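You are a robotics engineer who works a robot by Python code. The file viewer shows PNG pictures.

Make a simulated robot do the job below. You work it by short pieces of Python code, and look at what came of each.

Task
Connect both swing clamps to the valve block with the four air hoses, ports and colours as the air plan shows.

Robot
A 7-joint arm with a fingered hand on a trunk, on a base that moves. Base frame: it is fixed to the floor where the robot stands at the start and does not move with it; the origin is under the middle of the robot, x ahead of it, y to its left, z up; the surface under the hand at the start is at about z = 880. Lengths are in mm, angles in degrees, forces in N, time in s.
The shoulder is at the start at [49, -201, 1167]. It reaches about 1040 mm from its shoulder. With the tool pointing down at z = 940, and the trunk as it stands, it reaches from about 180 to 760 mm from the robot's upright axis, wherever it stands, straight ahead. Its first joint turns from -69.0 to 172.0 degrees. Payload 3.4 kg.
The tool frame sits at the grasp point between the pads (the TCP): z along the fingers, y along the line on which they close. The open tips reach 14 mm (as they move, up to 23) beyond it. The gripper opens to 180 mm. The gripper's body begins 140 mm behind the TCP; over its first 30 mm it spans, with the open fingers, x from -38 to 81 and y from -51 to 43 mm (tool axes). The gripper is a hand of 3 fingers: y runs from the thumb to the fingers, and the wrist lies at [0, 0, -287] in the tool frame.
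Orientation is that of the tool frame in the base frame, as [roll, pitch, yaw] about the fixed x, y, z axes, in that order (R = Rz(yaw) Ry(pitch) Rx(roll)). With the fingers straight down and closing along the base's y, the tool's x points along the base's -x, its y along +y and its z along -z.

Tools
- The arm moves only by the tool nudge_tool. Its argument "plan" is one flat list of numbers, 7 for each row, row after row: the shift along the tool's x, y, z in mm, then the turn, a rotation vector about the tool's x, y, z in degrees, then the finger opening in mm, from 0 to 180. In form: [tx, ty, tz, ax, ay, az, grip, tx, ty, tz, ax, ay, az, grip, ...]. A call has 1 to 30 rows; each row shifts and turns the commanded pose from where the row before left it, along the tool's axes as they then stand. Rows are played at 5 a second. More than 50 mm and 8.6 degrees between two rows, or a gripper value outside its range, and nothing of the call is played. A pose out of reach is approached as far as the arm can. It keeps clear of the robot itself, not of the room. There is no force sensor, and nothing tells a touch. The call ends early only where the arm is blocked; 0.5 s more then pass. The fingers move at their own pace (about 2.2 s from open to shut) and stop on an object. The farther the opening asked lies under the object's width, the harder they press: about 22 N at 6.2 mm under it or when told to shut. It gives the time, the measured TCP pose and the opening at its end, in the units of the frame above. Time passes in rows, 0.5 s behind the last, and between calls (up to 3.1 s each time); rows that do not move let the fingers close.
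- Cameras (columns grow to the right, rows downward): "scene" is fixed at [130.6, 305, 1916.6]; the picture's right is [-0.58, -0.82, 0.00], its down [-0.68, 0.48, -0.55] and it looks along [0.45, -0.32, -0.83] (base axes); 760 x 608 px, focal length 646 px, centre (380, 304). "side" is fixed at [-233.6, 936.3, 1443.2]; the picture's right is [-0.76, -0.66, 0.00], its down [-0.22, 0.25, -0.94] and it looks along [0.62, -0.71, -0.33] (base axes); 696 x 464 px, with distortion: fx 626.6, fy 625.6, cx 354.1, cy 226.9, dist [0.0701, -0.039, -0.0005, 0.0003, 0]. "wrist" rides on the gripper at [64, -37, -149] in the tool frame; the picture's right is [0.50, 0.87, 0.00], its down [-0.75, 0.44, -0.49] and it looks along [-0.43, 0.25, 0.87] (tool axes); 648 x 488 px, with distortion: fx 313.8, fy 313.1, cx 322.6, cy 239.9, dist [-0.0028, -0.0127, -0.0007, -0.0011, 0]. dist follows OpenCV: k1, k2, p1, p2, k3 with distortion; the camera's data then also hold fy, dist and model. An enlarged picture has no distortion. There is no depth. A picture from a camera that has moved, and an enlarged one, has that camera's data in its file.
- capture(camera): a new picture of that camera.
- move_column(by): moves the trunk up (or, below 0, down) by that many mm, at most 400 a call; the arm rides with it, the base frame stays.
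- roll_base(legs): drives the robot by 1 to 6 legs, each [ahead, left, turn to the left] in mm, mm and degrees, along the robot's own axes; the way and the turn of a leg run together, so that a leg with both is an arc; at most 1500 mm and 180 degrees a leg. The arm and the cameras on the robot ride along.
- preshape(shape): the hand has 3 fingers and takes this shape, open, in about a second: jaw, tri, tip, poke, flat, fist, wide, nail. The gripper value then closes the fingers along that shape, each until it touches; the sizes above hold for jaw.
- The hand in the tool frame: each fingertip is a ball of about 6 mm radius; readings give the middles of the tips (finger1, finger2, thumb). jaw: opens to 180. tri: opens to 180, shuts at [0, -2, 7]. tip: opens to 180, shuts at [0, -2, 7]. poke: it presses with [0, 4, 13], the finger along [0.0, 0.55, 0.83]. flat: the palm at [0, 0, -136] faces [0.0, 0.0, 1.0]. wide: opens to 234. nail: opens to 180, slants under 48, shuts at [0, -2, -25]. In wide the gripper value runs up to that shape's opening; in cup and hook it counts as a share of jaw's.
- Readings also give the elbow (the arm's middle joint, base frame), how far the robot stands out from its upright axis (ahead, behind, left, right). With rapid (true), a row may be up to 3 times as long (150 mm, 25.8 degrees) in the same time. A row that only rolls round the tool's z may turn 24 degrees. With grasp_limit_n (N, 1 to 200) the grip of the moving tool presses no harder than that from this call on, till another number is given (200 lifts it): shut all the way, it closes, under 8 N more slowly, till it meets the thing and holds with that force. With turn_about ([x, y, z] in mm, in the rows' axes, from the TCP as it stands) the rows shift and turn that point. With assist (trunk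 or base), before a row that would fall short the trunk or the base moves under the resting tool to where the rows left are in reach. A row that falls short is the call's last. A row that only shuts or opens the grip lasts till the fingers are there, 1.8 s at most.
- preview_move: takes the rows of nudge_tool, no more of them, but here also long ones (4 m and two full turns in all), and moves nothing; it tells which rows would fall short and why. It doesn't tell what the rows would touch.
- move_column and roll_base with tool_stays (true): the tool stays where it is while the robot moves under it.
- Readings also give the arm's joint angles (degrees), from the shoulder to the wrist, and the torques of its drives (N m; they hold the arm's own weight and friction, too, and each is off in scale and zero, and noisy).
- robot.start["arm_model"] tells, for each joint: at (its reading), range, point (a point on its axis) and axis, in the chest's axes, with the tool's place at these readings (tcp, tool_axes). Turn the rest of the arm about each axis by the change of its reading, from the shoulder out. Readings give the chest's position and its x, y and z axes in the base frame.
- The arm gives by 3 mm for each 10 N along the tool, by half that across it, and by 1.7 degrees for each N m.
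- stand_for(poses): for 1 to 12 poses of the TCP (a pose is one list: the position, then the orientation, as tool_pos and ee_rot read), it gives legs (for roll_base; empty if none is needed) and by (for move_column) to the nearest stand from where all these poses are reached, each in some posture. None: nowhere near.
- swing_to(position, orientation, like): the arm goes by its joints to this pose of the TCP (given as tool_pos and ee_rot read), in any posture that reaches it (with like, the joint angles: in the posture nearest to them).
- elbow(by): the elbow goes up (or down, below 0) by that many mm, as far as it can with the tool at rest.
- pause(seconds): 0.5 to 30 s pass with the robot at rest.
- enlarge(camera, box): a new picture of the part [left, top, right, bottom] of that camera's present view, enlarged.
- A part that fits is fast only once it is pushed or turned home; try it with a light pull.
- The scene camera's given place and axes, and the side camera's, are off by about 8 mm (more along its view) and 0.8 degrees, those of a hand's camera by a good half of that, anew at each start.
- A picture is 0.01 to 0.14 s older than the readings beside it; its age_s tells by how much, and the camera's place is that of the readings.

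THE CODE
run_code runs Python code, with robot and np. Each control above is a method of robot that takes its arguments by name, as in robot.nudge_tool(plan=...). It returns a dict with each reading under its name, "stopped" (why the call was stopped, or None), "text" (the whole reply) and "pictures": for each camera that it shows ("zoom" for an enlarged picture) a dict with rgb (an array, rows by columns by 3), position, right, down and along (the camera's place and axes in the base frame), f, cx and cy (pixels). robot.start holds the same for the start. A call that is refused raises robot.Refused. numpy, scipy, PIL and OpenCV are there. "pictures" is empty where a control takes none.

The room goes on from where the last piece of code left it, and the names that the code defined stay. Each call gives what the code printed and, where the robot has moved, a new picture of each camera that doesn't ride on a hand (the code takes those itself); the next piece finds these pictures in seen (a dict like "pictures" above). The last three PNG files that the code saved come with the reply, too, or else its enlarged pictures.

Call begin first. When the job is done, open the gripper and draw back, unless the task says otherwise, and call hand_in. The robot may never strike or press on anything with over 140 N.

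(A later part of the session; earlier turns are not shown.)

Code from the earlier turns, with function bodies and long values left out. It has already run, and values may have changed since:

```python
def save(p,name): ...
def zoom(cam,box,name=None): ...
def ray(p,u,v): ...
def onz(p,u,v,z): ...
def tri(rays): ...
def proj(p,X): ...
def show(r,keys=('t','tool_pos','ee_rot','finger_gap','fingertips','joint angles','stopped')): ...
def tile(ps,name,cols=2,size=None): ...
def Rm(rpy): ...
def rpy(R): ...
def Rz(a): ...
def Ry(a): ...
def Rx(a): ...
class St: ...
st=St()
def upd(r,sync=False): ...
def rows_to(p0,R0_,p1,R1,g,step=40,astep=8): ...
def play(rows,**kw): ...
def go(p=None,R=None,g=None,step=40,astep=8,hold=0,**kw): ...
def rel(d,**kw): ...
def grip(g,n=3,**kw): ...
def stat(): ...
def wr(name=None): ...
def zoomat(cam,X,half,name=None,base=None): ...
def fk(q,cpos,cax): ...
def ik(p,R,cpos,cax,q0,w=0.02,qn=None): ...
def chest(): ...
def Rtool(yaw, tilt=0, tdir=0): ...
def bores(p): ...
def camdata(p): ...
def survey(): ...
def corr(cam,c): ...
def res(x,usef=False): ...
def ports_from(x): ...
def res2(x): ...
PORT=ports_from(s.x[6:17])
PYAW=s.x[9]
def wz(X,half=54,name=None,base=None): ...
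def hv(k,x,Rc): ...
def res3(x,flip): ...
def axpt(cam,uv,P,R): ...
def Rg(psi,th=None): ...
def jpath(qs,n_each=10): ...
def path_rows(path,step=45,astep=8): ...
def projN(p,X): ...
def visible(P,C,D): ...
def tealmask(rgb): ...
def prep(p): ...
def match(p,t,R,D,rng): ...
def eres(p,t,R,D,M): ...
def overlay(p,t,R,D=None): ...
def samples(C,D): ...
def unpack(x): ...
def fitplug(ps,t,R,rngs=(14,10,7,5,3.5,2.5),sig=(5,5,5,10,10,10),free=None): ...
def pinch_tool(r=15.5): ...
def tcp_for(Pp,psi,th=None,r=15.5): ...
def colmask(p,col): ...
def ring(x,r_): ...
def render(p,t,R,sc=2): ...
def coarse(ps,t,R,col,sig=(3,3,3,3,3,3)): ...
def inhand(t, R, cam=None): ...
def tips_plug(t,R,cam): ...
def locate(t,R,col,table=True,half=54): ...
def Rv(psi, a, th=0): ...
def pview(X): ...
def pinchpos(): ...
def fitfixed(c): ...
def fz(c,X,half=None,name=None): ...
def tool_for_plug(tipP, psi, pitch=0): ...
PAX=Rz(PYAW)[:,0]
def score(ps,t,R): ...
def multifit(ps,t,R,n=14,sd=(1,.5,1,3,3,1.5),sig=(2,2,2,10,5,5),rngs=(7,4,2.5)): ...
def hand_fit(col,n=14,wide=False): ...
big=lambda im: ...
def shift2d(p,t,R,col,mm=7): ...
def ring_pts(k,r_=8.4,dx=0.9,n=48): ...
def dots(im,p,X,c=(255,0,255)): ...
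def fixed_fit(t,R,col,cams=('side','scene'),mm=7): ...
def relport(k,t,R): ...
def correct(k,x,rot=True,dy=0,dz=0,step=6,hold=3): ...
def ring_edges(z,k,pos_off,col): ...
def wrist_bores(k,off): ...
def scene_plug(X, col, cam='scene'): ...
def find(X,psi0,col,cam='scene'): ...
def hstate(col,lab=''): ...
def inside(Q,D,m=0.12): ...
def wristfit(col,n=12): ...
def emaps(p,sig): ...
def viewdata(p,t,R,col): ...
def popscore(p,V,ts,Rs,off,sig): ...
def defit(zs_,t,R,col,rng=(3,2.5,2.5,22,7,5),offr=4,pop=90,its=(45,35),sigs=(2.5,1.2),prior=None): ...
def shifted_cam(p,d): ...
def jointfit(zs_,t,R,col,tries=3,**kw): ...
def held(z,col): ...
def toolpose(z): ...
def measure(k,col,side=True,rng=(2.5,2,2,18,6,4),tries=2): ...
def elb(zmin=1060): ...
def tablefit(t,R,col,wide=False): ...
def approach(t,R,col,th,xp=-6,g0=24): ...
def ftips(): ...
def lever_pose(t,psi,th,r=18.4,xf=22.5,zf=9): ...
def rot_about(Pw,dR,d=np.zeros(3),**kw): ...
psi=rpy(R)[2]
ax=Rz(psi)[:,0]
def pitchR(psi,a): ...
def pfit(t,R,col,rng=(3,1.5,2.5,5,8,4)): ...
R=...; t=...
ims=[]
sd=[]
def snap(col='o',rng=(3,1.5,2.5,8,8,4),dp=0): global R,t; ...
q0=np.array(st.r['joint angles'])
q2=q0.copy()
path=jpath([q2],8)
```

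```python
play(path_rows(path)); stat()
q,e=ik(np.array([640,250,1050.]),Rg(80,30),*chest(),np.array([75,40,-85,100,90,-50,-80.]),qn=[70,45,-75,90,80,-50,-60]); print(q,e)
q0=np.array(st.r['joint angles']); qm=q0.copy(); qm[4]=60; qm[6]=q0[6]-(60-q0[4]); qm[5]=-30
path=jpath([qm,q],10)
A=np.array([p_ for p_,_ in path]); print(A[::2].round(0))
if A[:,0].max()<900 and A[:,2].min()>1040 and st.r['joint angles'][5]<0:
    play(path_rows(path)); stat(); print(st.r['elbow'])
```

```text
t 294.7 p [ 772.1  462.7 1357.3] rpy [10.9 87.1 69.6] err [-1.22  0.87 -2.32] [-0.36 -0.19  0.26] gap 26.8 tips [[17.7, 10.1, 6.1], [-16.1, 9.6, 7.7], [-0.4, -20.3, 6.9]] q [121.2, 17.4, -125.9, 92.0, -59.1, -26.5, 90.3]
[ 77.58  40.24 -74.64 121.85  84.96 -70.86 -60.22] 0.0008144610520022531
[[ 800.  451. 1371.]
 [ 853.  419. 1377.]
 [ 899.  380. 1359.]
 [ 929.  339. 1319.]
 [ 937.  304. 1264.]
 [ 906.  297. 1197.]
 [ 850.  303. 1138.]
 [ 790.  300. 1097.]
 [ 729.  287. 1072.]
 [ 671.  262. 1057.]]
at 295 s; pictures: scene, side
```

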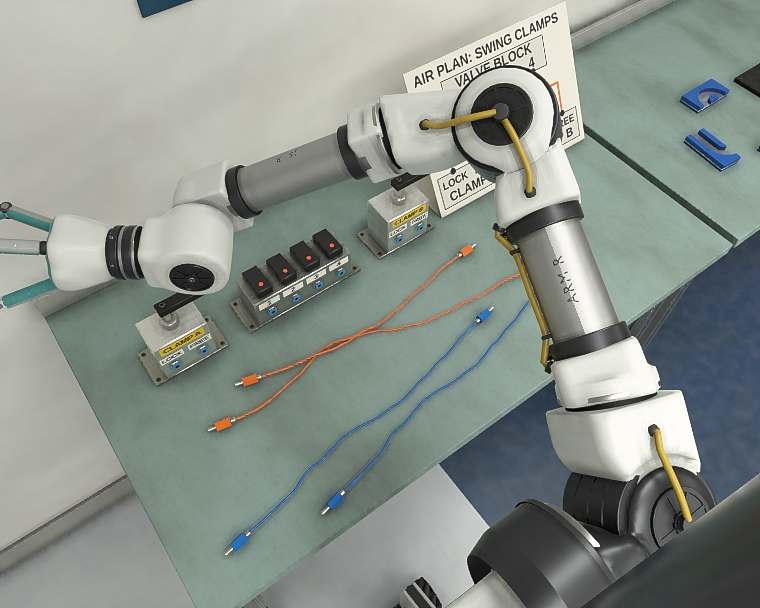

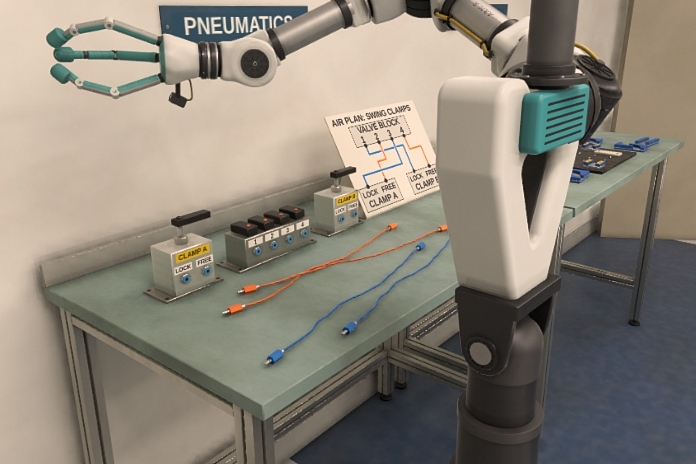

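```python
qm=np.array([112,42,-110,120,50,-35,-20.]); q=np.array([85,42,-82,121,86,-66,-62.])
path=jpath([qm,q],10)
A=np.array([p_ for p_,_ in path]); print(A[1::2].round(0))
if A[:,0].max()<880 and A[:,2].min()>1040:
    play(path_rows(path)); stat(); print(st.r['elbow'])
    go([650,260,980],Rg(85,27),hold=1); stat(); print(st.r['elbow'])
```

```text
[[ 799.  422. 1381.]
 [ 824.  374. 1375.]
 [ 837.  326. 1342.]
 [ 828.  286. 1289.]
 [ 790.  258. 1228.]
 [ 781.  252. 1192.]
 [ 764.  247. 1155.]
 [ 737.  242. 1119.]
 [ 703.  238. 1087.]
 [ 662.  233. 1060.]]
t 300.0 p [ 664.9  230.2 1059.2] rpy [ 167.5   27.  -132.1] err [ 2.43 -2.97 -1.04] [-0.29  0.01  0.42] gap 26.8 tips [[17.7, 10.1, 6.1], [-16.1, 9.6, 7.7], [-0.4, -20.3, 6.9]] q [126.5, 31.3, -130.1, 120.0, 110.4, -30.3, -69.1]
[437.2, -172.8, 1482.1]
t 301.6 p [653.1 258.5 979.2] rpy [ 165.7   23.3 -127.7] err [ 3.1 -1.5 -0.8] [ 0.12 -0.09  0.25] gap 26.8 tips [[17.7, 10.1, 6.1], [-16.1, 9.6, 7.7], [-0.4, -20.3, 6.9]] q [114.4, 26.8, -127.2, 114.6, 106.5, -32.0, -71.8]
[480.9, -143.4, 1424.8]
at 302 s; pictures: scene, side
```

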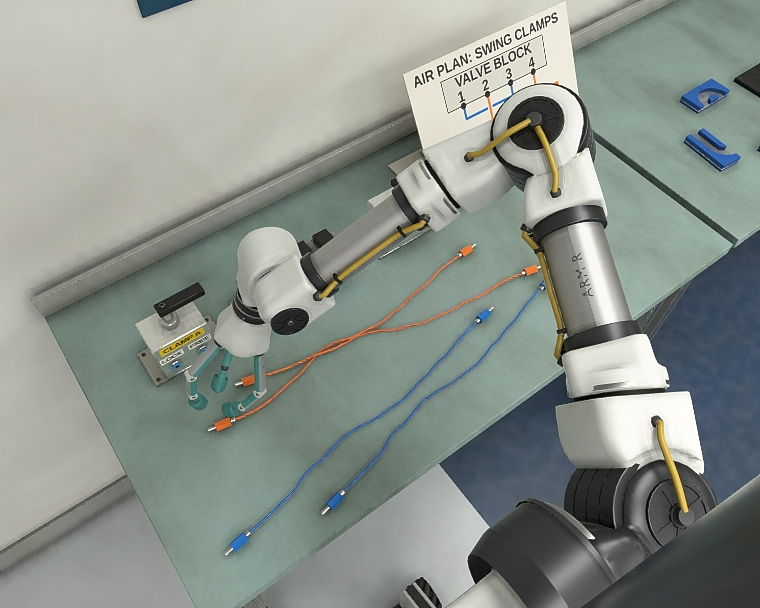

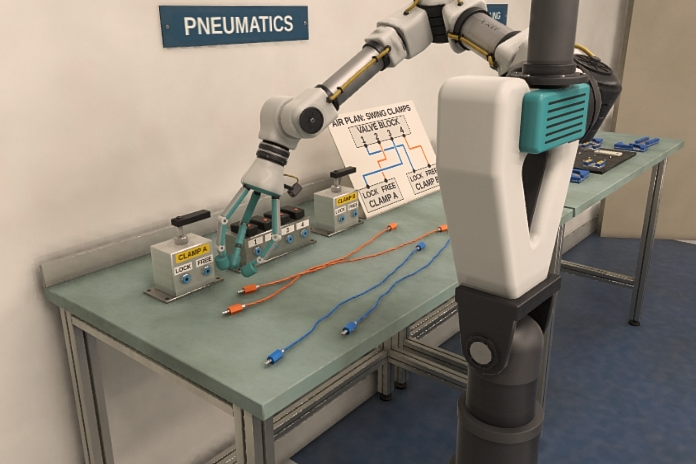

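```python
upd(robot.elbow(by=-200)); print(st.r['elbow'],st.r['joint angles'])
def lever_align(t,R,col,th=23,xf=10,dz=11.0,zs=(19,15)):
    st.th=th; psi=rpy(R)[2]
    P,Rn=lever_pose(np.array([t[0],t[1],886.9]),psi,th,xf=xf,zf=30); go(P+[0,0,15],Rn,g=24); go(P,Rn,hold=3)
    z=wz(t); t,R,_=jointfit([z],t,R,col,rng=(6,6,2.5,.5,.7,8),tries=2); print(t,rpy(R),jointfit.F,jointfit.sc)
    for zf in zs:
        Rf=Rz(rpy(R)[2]); T=tips_plug(t,Rf,z); mid=(T[0]+T[2])/2; psi=rpy(R)[2]
        dyaw=psi-rpy(st.R@Rg(0,th).T)[2]; dp=np.degrees((T[1][2]-mid[2]-dz)/25) if zf==zs[0] else 0
        d=Rf@np.array([xf-T[1][0],.3-(T[1][1]+mid[1])/2,zf-T[1][2]])
        rot_about(ftips()[1],Rz(dyaw)@pitchR(psi,dp),d,step=5,hold=3); t,R,z=tablefit(t,Rf,col)
        print(round(dyaw,1),round(dp,1),t,rpy(R),jointfit.sc,tips_plug(t,Rz(rpy(R)[2]),z).round(1).tolist())
    return t,R,z
t,R=find([655,272],88,'o')
t,R,z=lever_align(t,R,'o')
psi=rpy(R)[2]; ax=Rz(psi)[:,0]; T=tips_plug(t,Rz(psi),z)
ims=[];sd=[]
rel(Rz(psi)@np.array([10-T[1][0],0,11.8-T[1][2]]),step=2,hold=1); snap(rng=(3,1.5,2.5,5,12,4),dp=5)
rel(3.5*ax+[0,0,-.5],step=1.5,hold=1); snap(rng=(4,1.5,2.5,5,12,4),dp=3)
rel(3.5*ax+[0,0,-.5],step=1.5,hold=1); snap(rng=(4,1.5,2.5,5,12,4),dp=3)
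tile(ims+sd,'a.png',3,(560,420))
```

```text
[467.5, -194.6, 1230.0] [78.7, 36.2, -84.7, 114.9, 83.7, -65.7, -67.8]
found [652.01 268.44 887.01] 80.7 76
[652.79 268.98 887.65] [ 0.03  0.38 80.63] [395, 393] [84]
-0.4 -0.1 [652.6  268.24 885.8 ] [ 0.08  0.46 80.7 ] [78] [[-13.1, 17.9, 7.5], [10.3, 1.2, 18.5], [-14.5, -13.9, 7.5]]
0.4 0 [652.86 268.87 887.47] [ 0.01  0.4  80.69] [75] [[-13.2, 16.1, 4.4], [10.4, -0.4, 15.4], [-14.2, -15.7, 4.4]]
rpy [-0.   0.4 80.9] z 886.7 [378, 377] [84] tips [[-14.2, 16.0, 1.9], [11.1, -0.2, 13.4], [-15.4, -15.9, 1.9]] gap 25.3 err [ 3.1 -2.6  0.5]
   r [18.0, 19.8, 18.1]
rpy [-0.1  3.7 81. ] z 887.2 [360, 360] [81] tips [[-13.2, 16.7, -1.2], [10.5, -0.4, 12.0], [-13.1, -15.1, 0.2]] gap 23.6 err [ 3.3 -0.9  0.2]
   r [18.8, 17.4, 18.1]
rpy [-0.2 13.5 81.6] z 890.5 [336, 334] [81] tips [[-10.1, 16.2, -3.0], [12.3, 1.3, 12.1], [-10.8, -14.6, -4.0]] gap 23.7 err [ 1.9 -1.7  1.4]
   r [17.3, 18.8, 18.1]
at 311 s; pictures: scene, side, a.png
```

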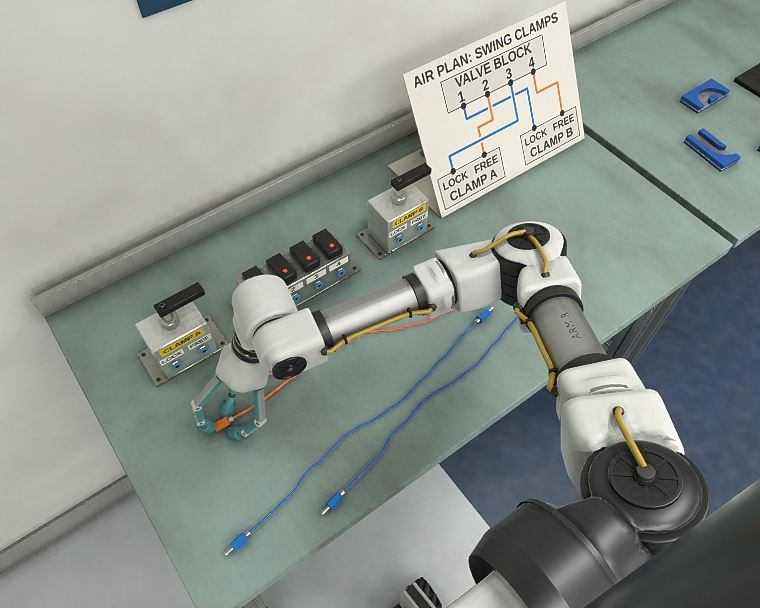

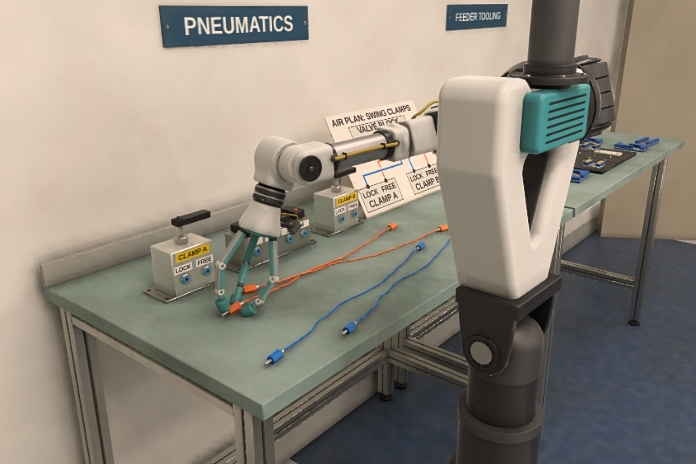

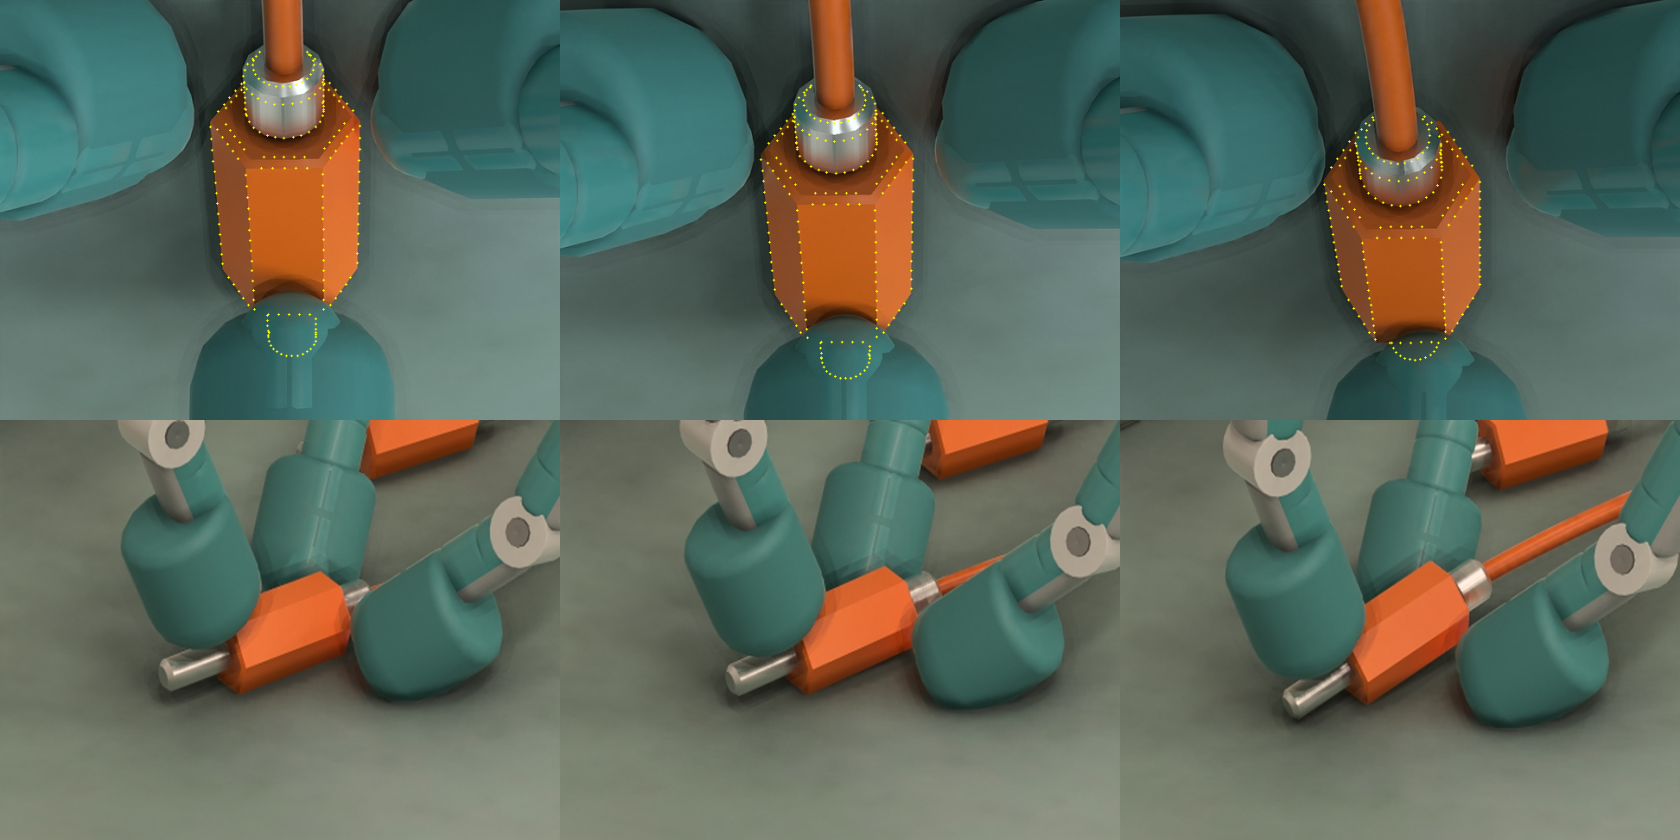

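```python
ims=[];sd=[]
st.g=16; play(rows_to(st.cp,st.cR,st.cp+3.0*ax,st.cR,16,step=1.5)+[[0]*6+[16]]*2,grasp_limit_n=5); snap(rng=(4,1.5,2.5,15,8,4),dp=2)
rel([0,0,12],step=4,hold=1); t=t+[0,0,11]; snap(rng=(4,1.5,3,15,10,4),dp=2)
grip(6,4,grasp_limit_n=12); snap(rng=(4,1.5,3,15,14,4),dp=5)
tile(ims+sd,'a.png',3,(560,420))
```

```text
rpy [-0.1 10.7 81.4] z 890.2 [319, 315] [66] tips [[-4.6, 12.2, 0.8], [12.3, 1.6, 11.9], [-5.7, -12.5, -0.2]] gap 21.4 err [ 3.8 -2.2  0. ]
   r [12.9, 14.7, 14.8]
rpy [-13.4  14.5  81.4] z 897.5 [295, 288] [68] tips [[-4.9, 10.8, 5.2], [8.7, -2.5, 12.2], [-5.9, -13.0, -1.4]] gap 19.6 err [ 3.1 -1.1 -0.7]
   r [12.9, 11.2, 14.8]
rpy [-18.3  15.3  81. ] z 897.5 [283, 279] [50] tips [[-4.2, 8.8, 5.3], [8.2, -3.3, 13.2], [-5.6, -12.0, -1.9]] gap 18.1 err [ 3.  -0.9 -0.7]
   r [11.3, 11.0, 14.2]
at 314 s; pictures: scene, side, a.png
```

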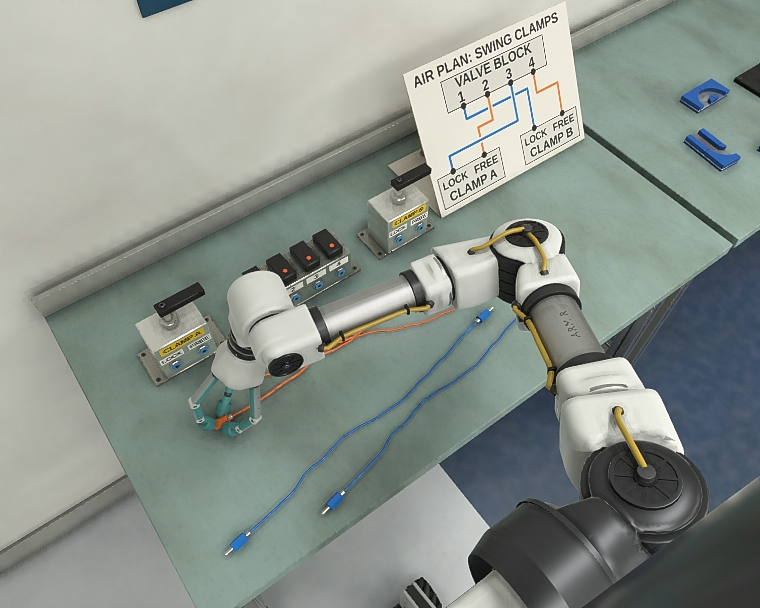

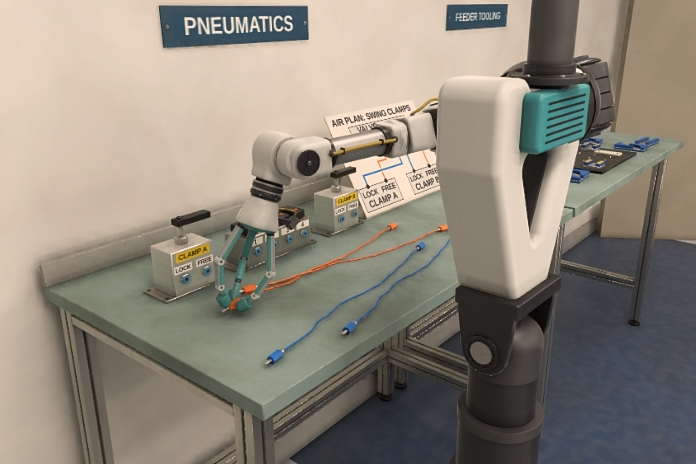

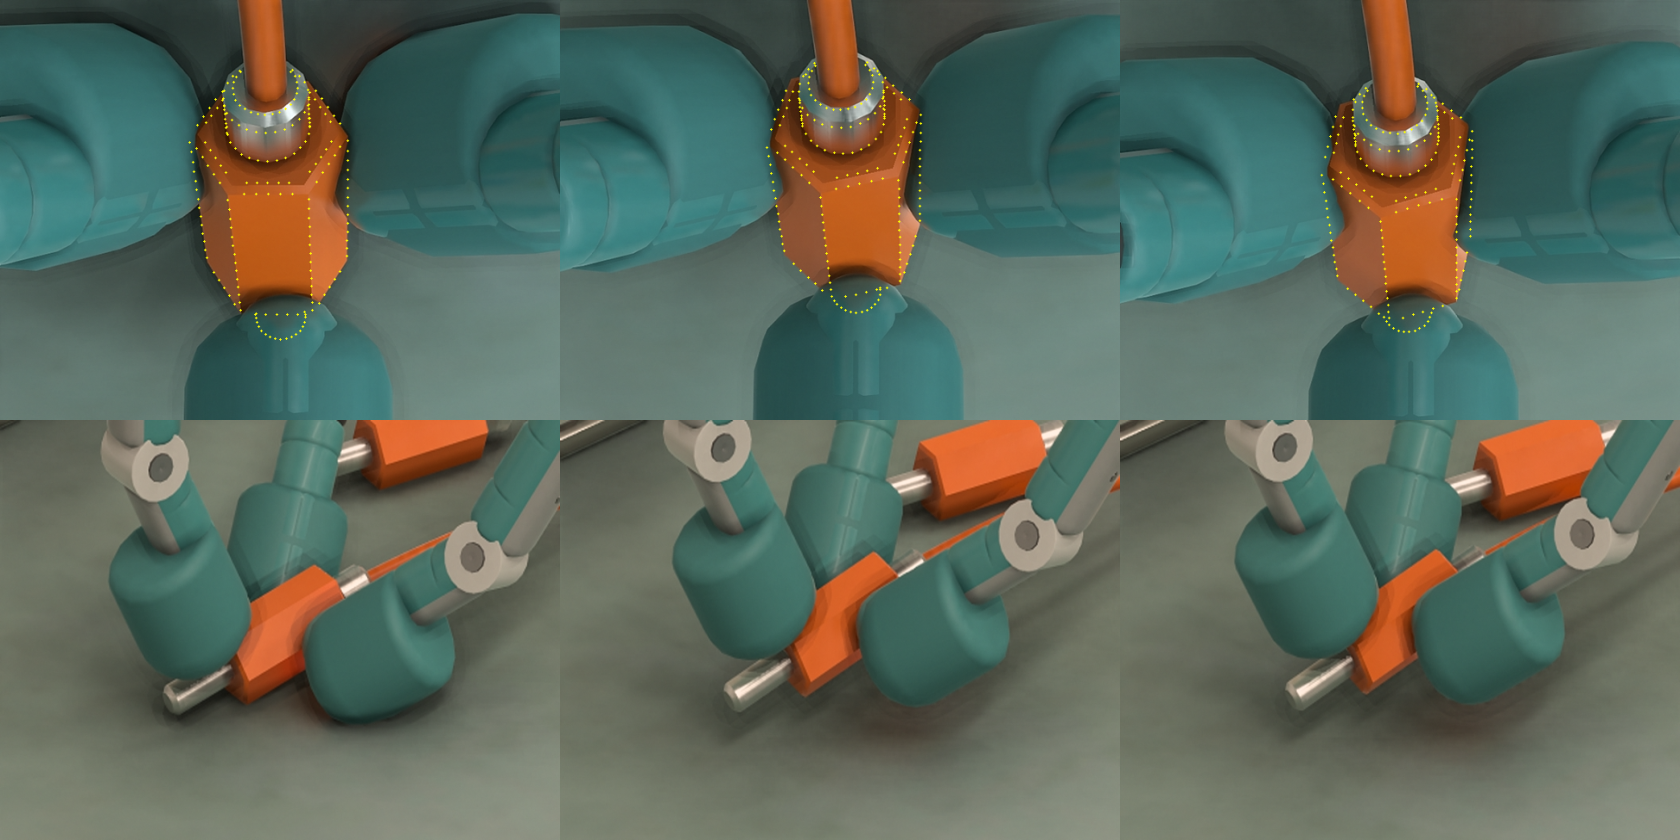

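```python
rel([0,0,-7],step=3.5); grip(26,3); rel([0,0,25],step=8,hold=1); rel([0,0,60])
t,R=find([t[0],t[1]],82,'o')
t,R,z=lever_align(t,R,'o',xf=9.5)
psi=rpy(R)[2]; ax=Rz(psi)[:,0]; T=tips_plug(t,Rz(psi),z)
ims=[];sd=[]
rel(Rz(psi)@np.array([9.5-T[1][0],0,11.0-T[1][2]]),step=2,hold=1,grasp_limit_n=4)
rel(7*ax+[0,0,-.5],step=1.5,hold=1); t=t+5*ax; snap(rng=(5,1.5,3,5,10,4),dp=9)
for i in range(3):
    if rpy(R)[1]>15: break
    rel(2.0*ax,step=1.5,hold=1); snap(rng=(4,1.5,2.5,5,6,4),dp=2)
tile(ims[-3:]+sd[-3:],'a.png',min(3,len(ims)),(560,420))
```

```text
found [653.1  270.78 887.  ] 82.1 70
[653.9  271.65 887.17] [ 0.15  0.36 82.12] [411, 410] [82]
-0.4 1.4 [654.38 271.17 887.73] [ 0.09  0.59 82.12] [80] [[-16.8, 16.7, 6.7], [8.6, 0.9, 18.1], [-17.8, -15.5, 7.4]]
0.1 0 [653.43 270.37 887.42] [ 0.07  0.59 82.15] [80] [[-15.4, 16.7, 3.1], [10.1, 0.9, 14.5], [-16.4, -15.5, 3.9]]
rpy [-0.2 16.5 82.2] z 890.6 [314, 313] [80] tips [[-9.7, 17.4, -5.2], [8.9, 1.0, 10.9], [-10.9, -14.8, -4.8]] gap 22.4 err [ 2.6 -0.9  1.8]
   r [18.3, 15.8, 18.8]
at 325 s; pictures: scene, side, a.png
```

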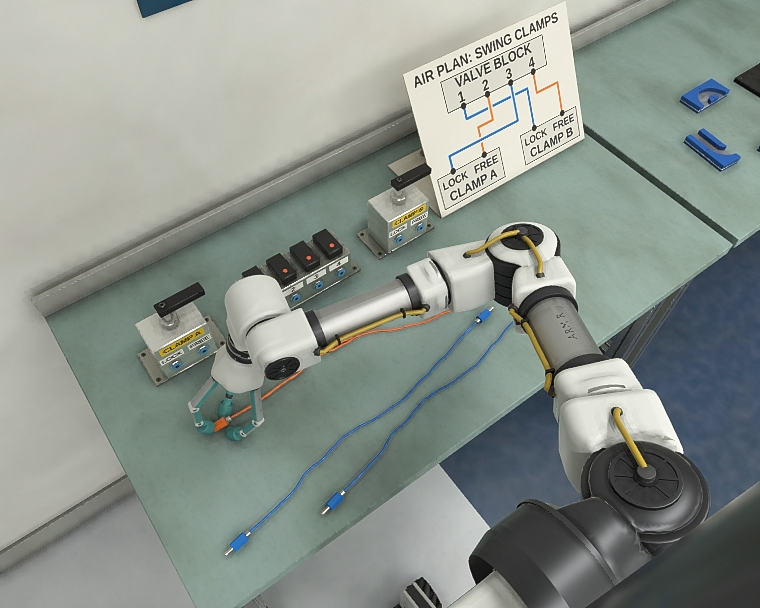

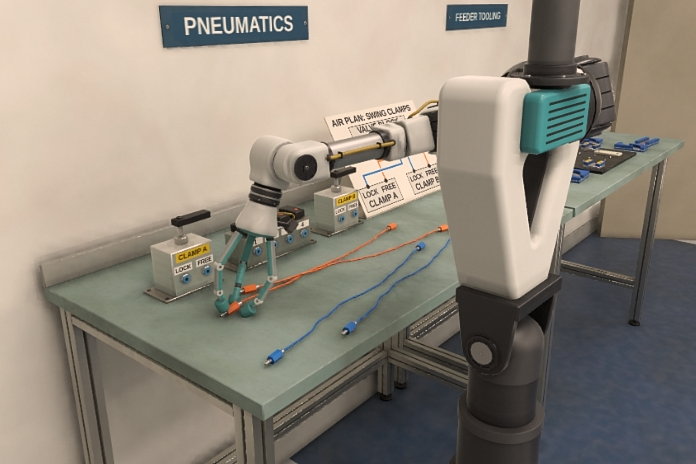

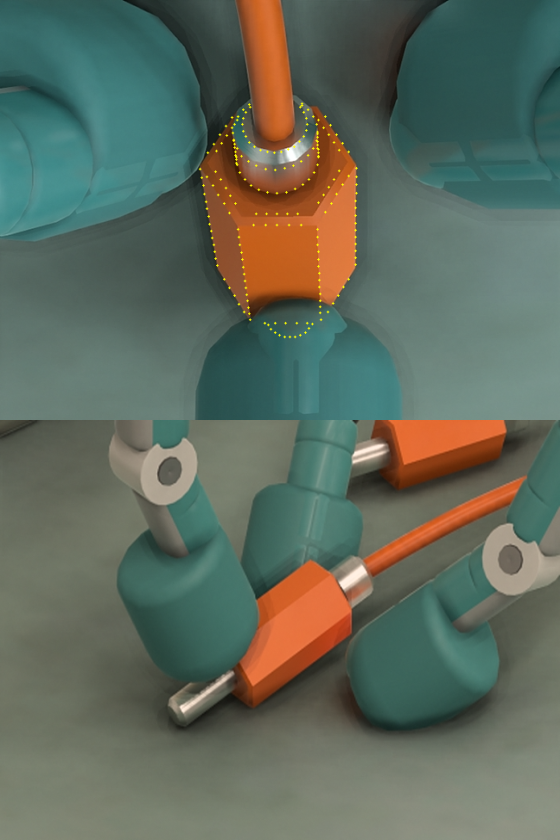

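```python
def close_step(g,dr,dth,fwd=0.3,**kw):
    f2=np.array(st.r['fingertips'][1]); u=np.array([-.866,.5,0]); f2n=f2-dr*u
    W0=st.cp+st.cR@f2; Rn=pitchR(psi,-dth)@st.cR; st.g=g
    return play(rows_to(st.cp,st.cR,W0+fwd*Rz(psi)[:,0]-Rn@f2n,Rn,g)+[[0]*6+[g]],**kw)
ims=[];sd=[]
close_step(20,1.8,3.5); snap(rng=(3,1.5,2.5,10,6,4))
close_step(16,1.8,3.5); snap(rng=(3,1.5,2.5,10,6,4))
close_step(12,1.0,2,grasp_limit_n=6); snap(rng=(3,1.5,2.5,12,6,4))
tile(ims+sd,'a.png',3,(560,420))
```

```text
rpy [-0.4 16.6 81.4] z 890.6 [290, 283] [70] tips [[-7.4, 11.5, -2.2], [8.9, 0.7, 11.0], [-7.6, -12.7, -3.2]] gap 20.8 err [ 1.8 -1.1  0.1]
   r [12.4, 14.5, 15.4]
rpy [-0.3 16.5 81.2] z 890.6 [279, 272] [64] tips [[-5.6, 11.4, -2.9], [9.7, 1.5, 10.9], [-5.2, -10.9, -3.8]] gap 21.2 err [ 2.7 -2.4  0.3]
   r [12.4, 14.0, 13.6]
rpy [-0.9 16.8 81.2] z 890.3 [258, 256] [65] tips [[-5.5, 11.5, -1.9], [8.9, 1.8, 10.5], [-4.8, -11.0, -3.7]] gap 21.0 err [ 3.5 -1.6  1.2]
   r [12.5, 13.1, 13.3]
at 328 s; pictures: scene, side, a.png
```

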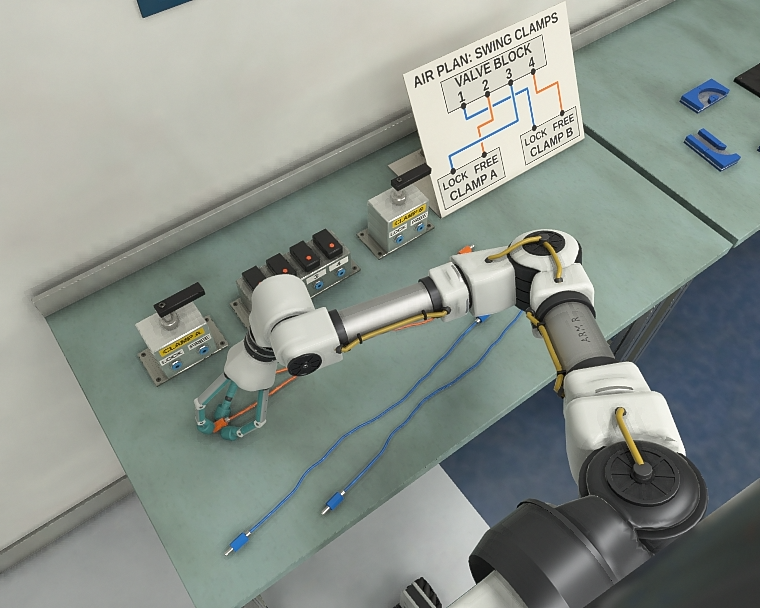

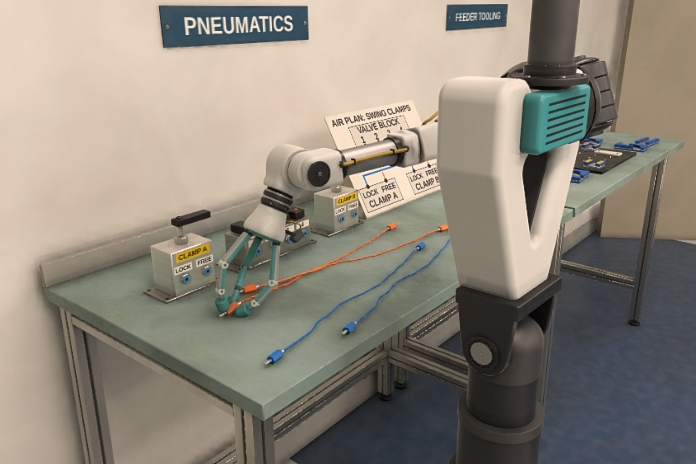

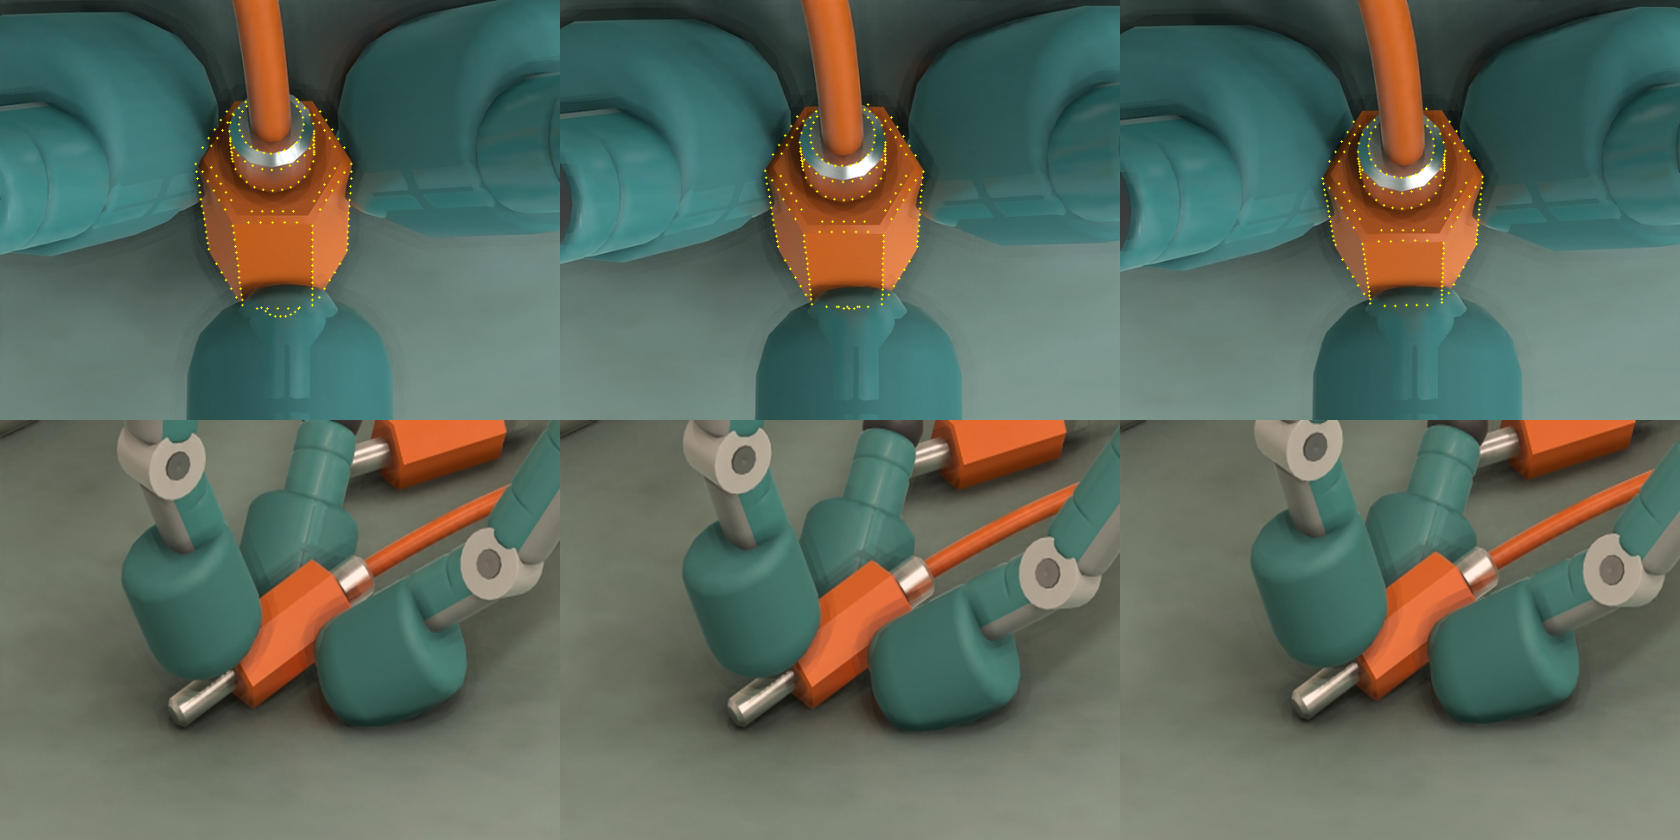

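```python
ims=[];sd=[]
rel([0,0,12],step=4,hold=1); t=t+[0,0,11]; snap(rng=(4,1.5,3,15,12,4),dp=3)
grip(4,4,grasp_limit_n=15); snap(rng=(4,1.5,3,15,14,4),dp=3)
upd(robot.pause(seconds=5)); snap(rng=(3,1.5,3,15,8,4))
tile(ims+sd,'a.png',3,(560,420))
```

```text
rpy [-0.1 28.5 83.6] z 899.7 [182, 180] [37] tips [[-6.2, 11.2, -3.7], [4.3, -0.5, 12.4], [-6.5, -11.2, -5.1]] gap 18.1 err [ 2.4 -1.2 -1.2]
   r [12.3, 13.1, 14.0]
rpy [ 1.6 34.3 82.9] z 899.8 [156, 155] [45] tips [[-4.5, 10.2, -3.7], [1.7, 0.5, 11.3], [-4.6, -9.7, -3.7]] gap 16.5 err [ 2.4 -1.2 -1.2]
   r [11.4, 10.7, 11.4]
rpy [-0.6 38.4 82.5] z 900.3 [179, 178] [37] tips [[-4.3, 10.2, -4.7], [1.3, 0.6, 11.2], [-3.8, -9.2, -4.6]] gap 16.6 err [ 2.3 -1.1 -1.2]
   r [11.4, 10.7, 11.4]
at 335 s; pictures: scene, side, a.png
```

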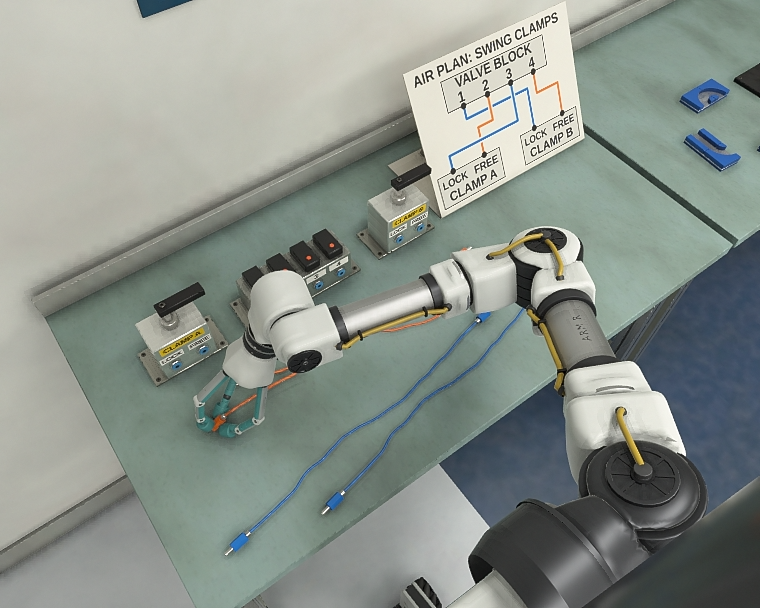

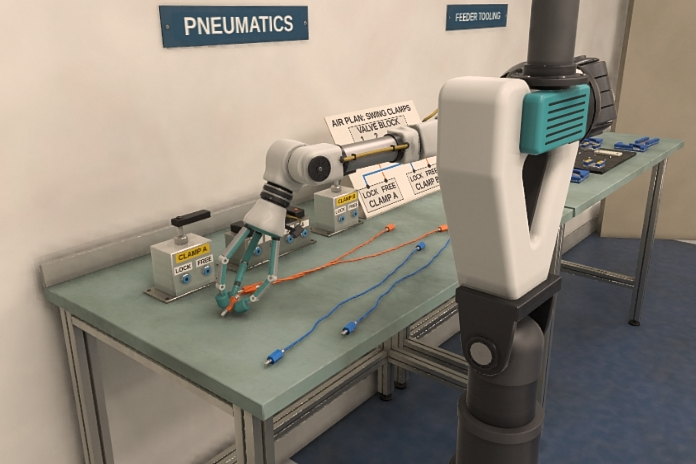

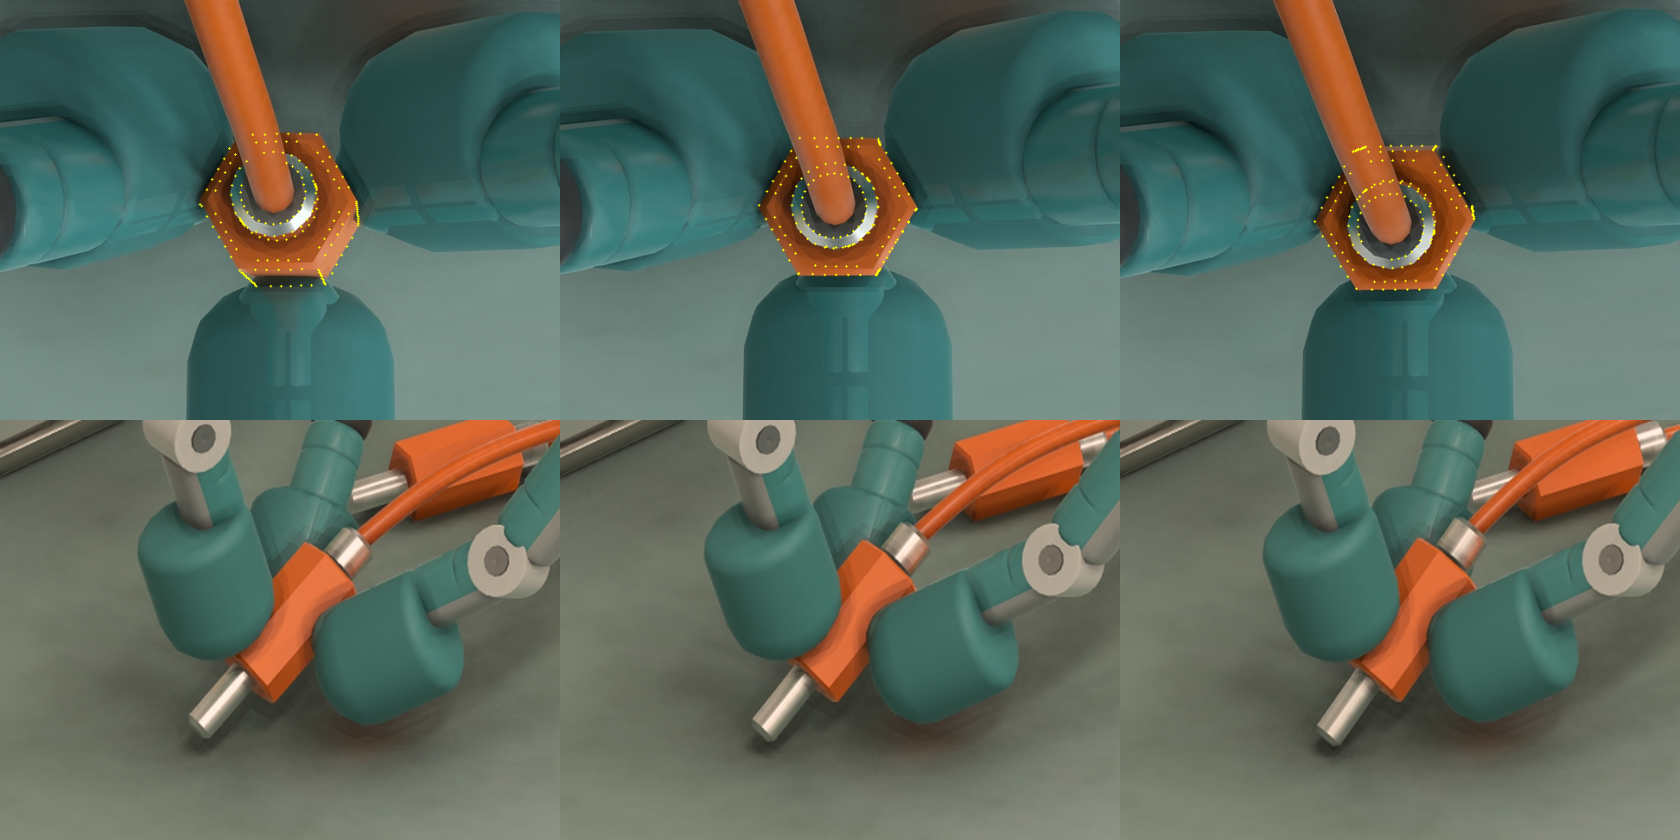

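```python
def theff(): 
    a=st.Ri[:,0]; return 90-np.degrees(np.arccos(a[2]))
ims=[];sd=[]
grip(4,2,grasp_limit_n=6); rel([0,0,-7]+1.0*ax,step=2.5,hold=1); t=t+[0,0,-6]; snap(rng=(4,1.5,3,10,12,4),dp=-10); print(theff())
rel([0,0,18],step=6,hold=1); t=t+[0,0,17]; snap(rng=(4,1.5,3,10,10,4),dp=3); print(theff())
upd(robot.pause(seconds=8)); snap(rng=(3,1.5,3,10,8,4),dp=2); print(theff())
tile(ims+sd,'a.png',3,(560,420))
```

```text
rpy [ 0.9 31.2 85.3] z 895.3 [186, 183] [48] tips [[-5.0, 9.8, -4.8], [3.4, -0.0, 11.3], [-4.3, -11.0, -5.0]] gap 16.5 err [ 2.7 -3.   0.3]
   r [11.8, 11.3, 13.1]
61.82305395070673
rpy [-0.  37.8 81.7] z 913.1 [183, 171] [48] tips [[-4.4, 10.0, -4.8], [3.3, 0.6, 12.0], [-4.5, -10.5, -4.9]] gap 17.5 err [ 2.3 -2.5 -0.6]
   r [11.4, 12.3, 12.7]
68.38928237924884
rpy [-1.8 36.  82.8] z 912.8 [164, 164] [64] tips [[-4.1, 10.3, -4.6], [3.0, -0.3, 12.1], [-3.7, -10.2, -4.5]] gap 14.7 err [ 2.4 -2.5 -0.5]
   r [12.1, 12.1, 11.5]
66.50104858447168
at 346 s; pictures: scene, side, a.png
```

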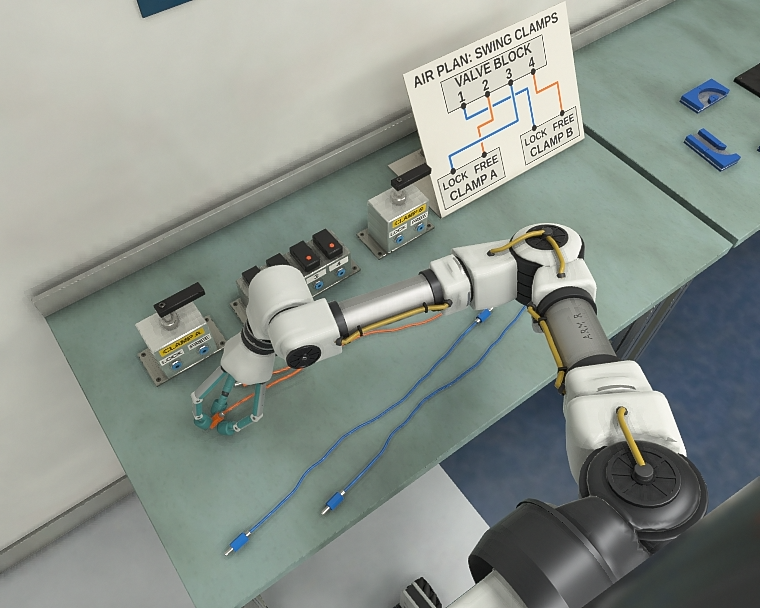

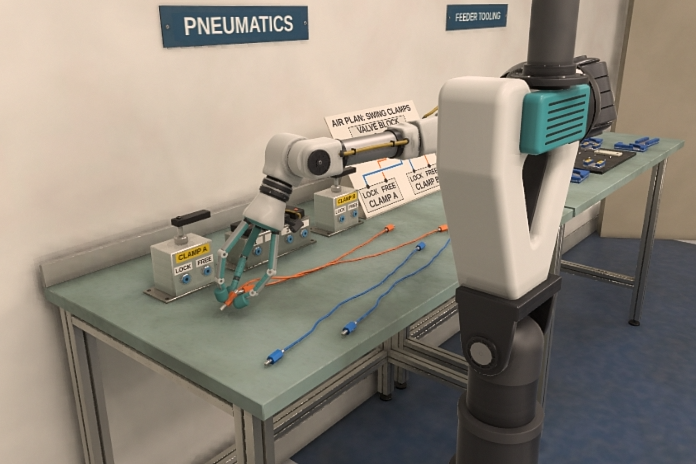

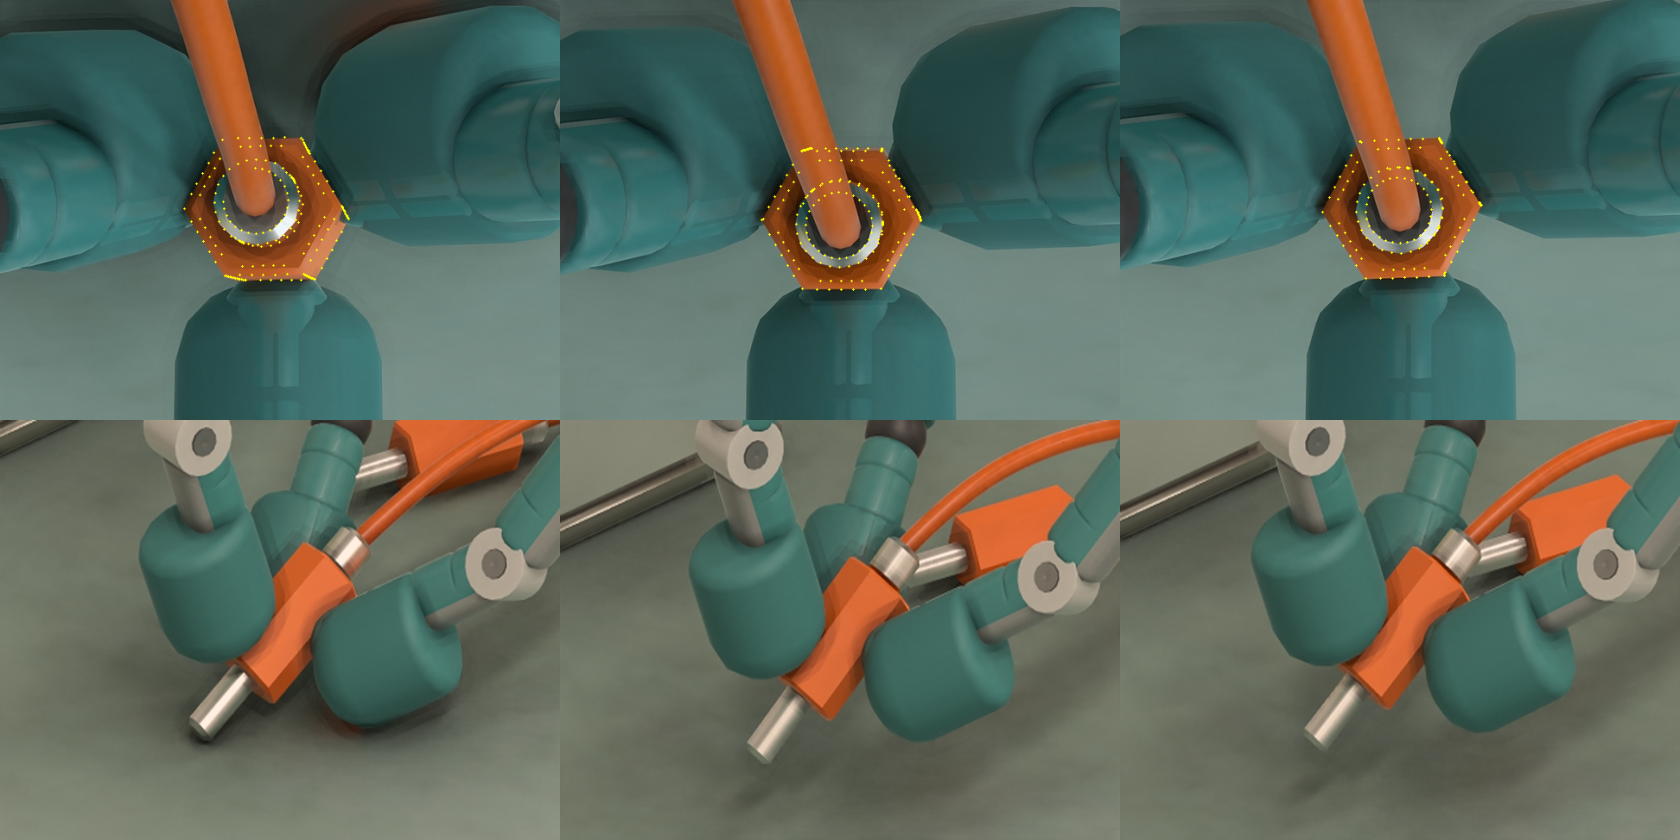

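```python
def carry(P,Rn,step=12,astep=5,seg=6,zmin=1090):
    rows=rows_to(st.cp,st.cR,np.array(P,float),Rn,st.g,step,astep)
    for i in range(0,len(rows),seg):
        play(rows[i:i+seg])
        if st.bad: return
        elb(zmin)
st.th=theff()
P,Rn=tool_for_plug(PORT['AF']-35*PAX+[0,0,8],PYAW); print(P,rpy(Rn))
rel([0,0,30],step=10); carry(P,Rn); stat(); print(st.r['elbow'])
st.off=np.array([-1.,0,0]); measure('AF','o',rng=(3,2,2,12,8,6),tries=3)
tile(st.ims+[zoomat('side',st.p+[-100,0,20],90),wr()],'a.png',2)
```

```text
[707.65 232.87 931.23] [131.01  52.58 125.91]
elbow [433.2, -203.4, 1147.9]
elbow [481.8, -116.5, 1150.0]
t 354.9 p [712.  231.6 929.8] rpy [130.8  52.6 126.4] err [ 4.35 -1.27 -1.43] [ 0.06 -0.11  0.66] gap 15.8 tips [[10.0, 6.2, 5.9], [-10.8, 7.5, 7.2], [0.7, -12.3, 5.9]] q [69.5, 23.2, -120.3, 114.8, -10.4, -92.2, 56.6]
[481.8, -116.5, 1150.0]
AF TIP [-32.5   -0.86   4.49] rpy [0.4 5.3 2.3] | F [520, 514, 514] [63, 49] gap 15.8 tips [[-4.8, 10.1, -4.4], [3.8, 0.8, 12.2], [-5.3, -10.6, -5.5]] | off [-2.1  0.2 -1.1] eps 0.3 ['2'] ring 98 res 1.0 err [ 4.3 -1.3 -1.4]
at 355 s; pictures: scene, side, a.png
```

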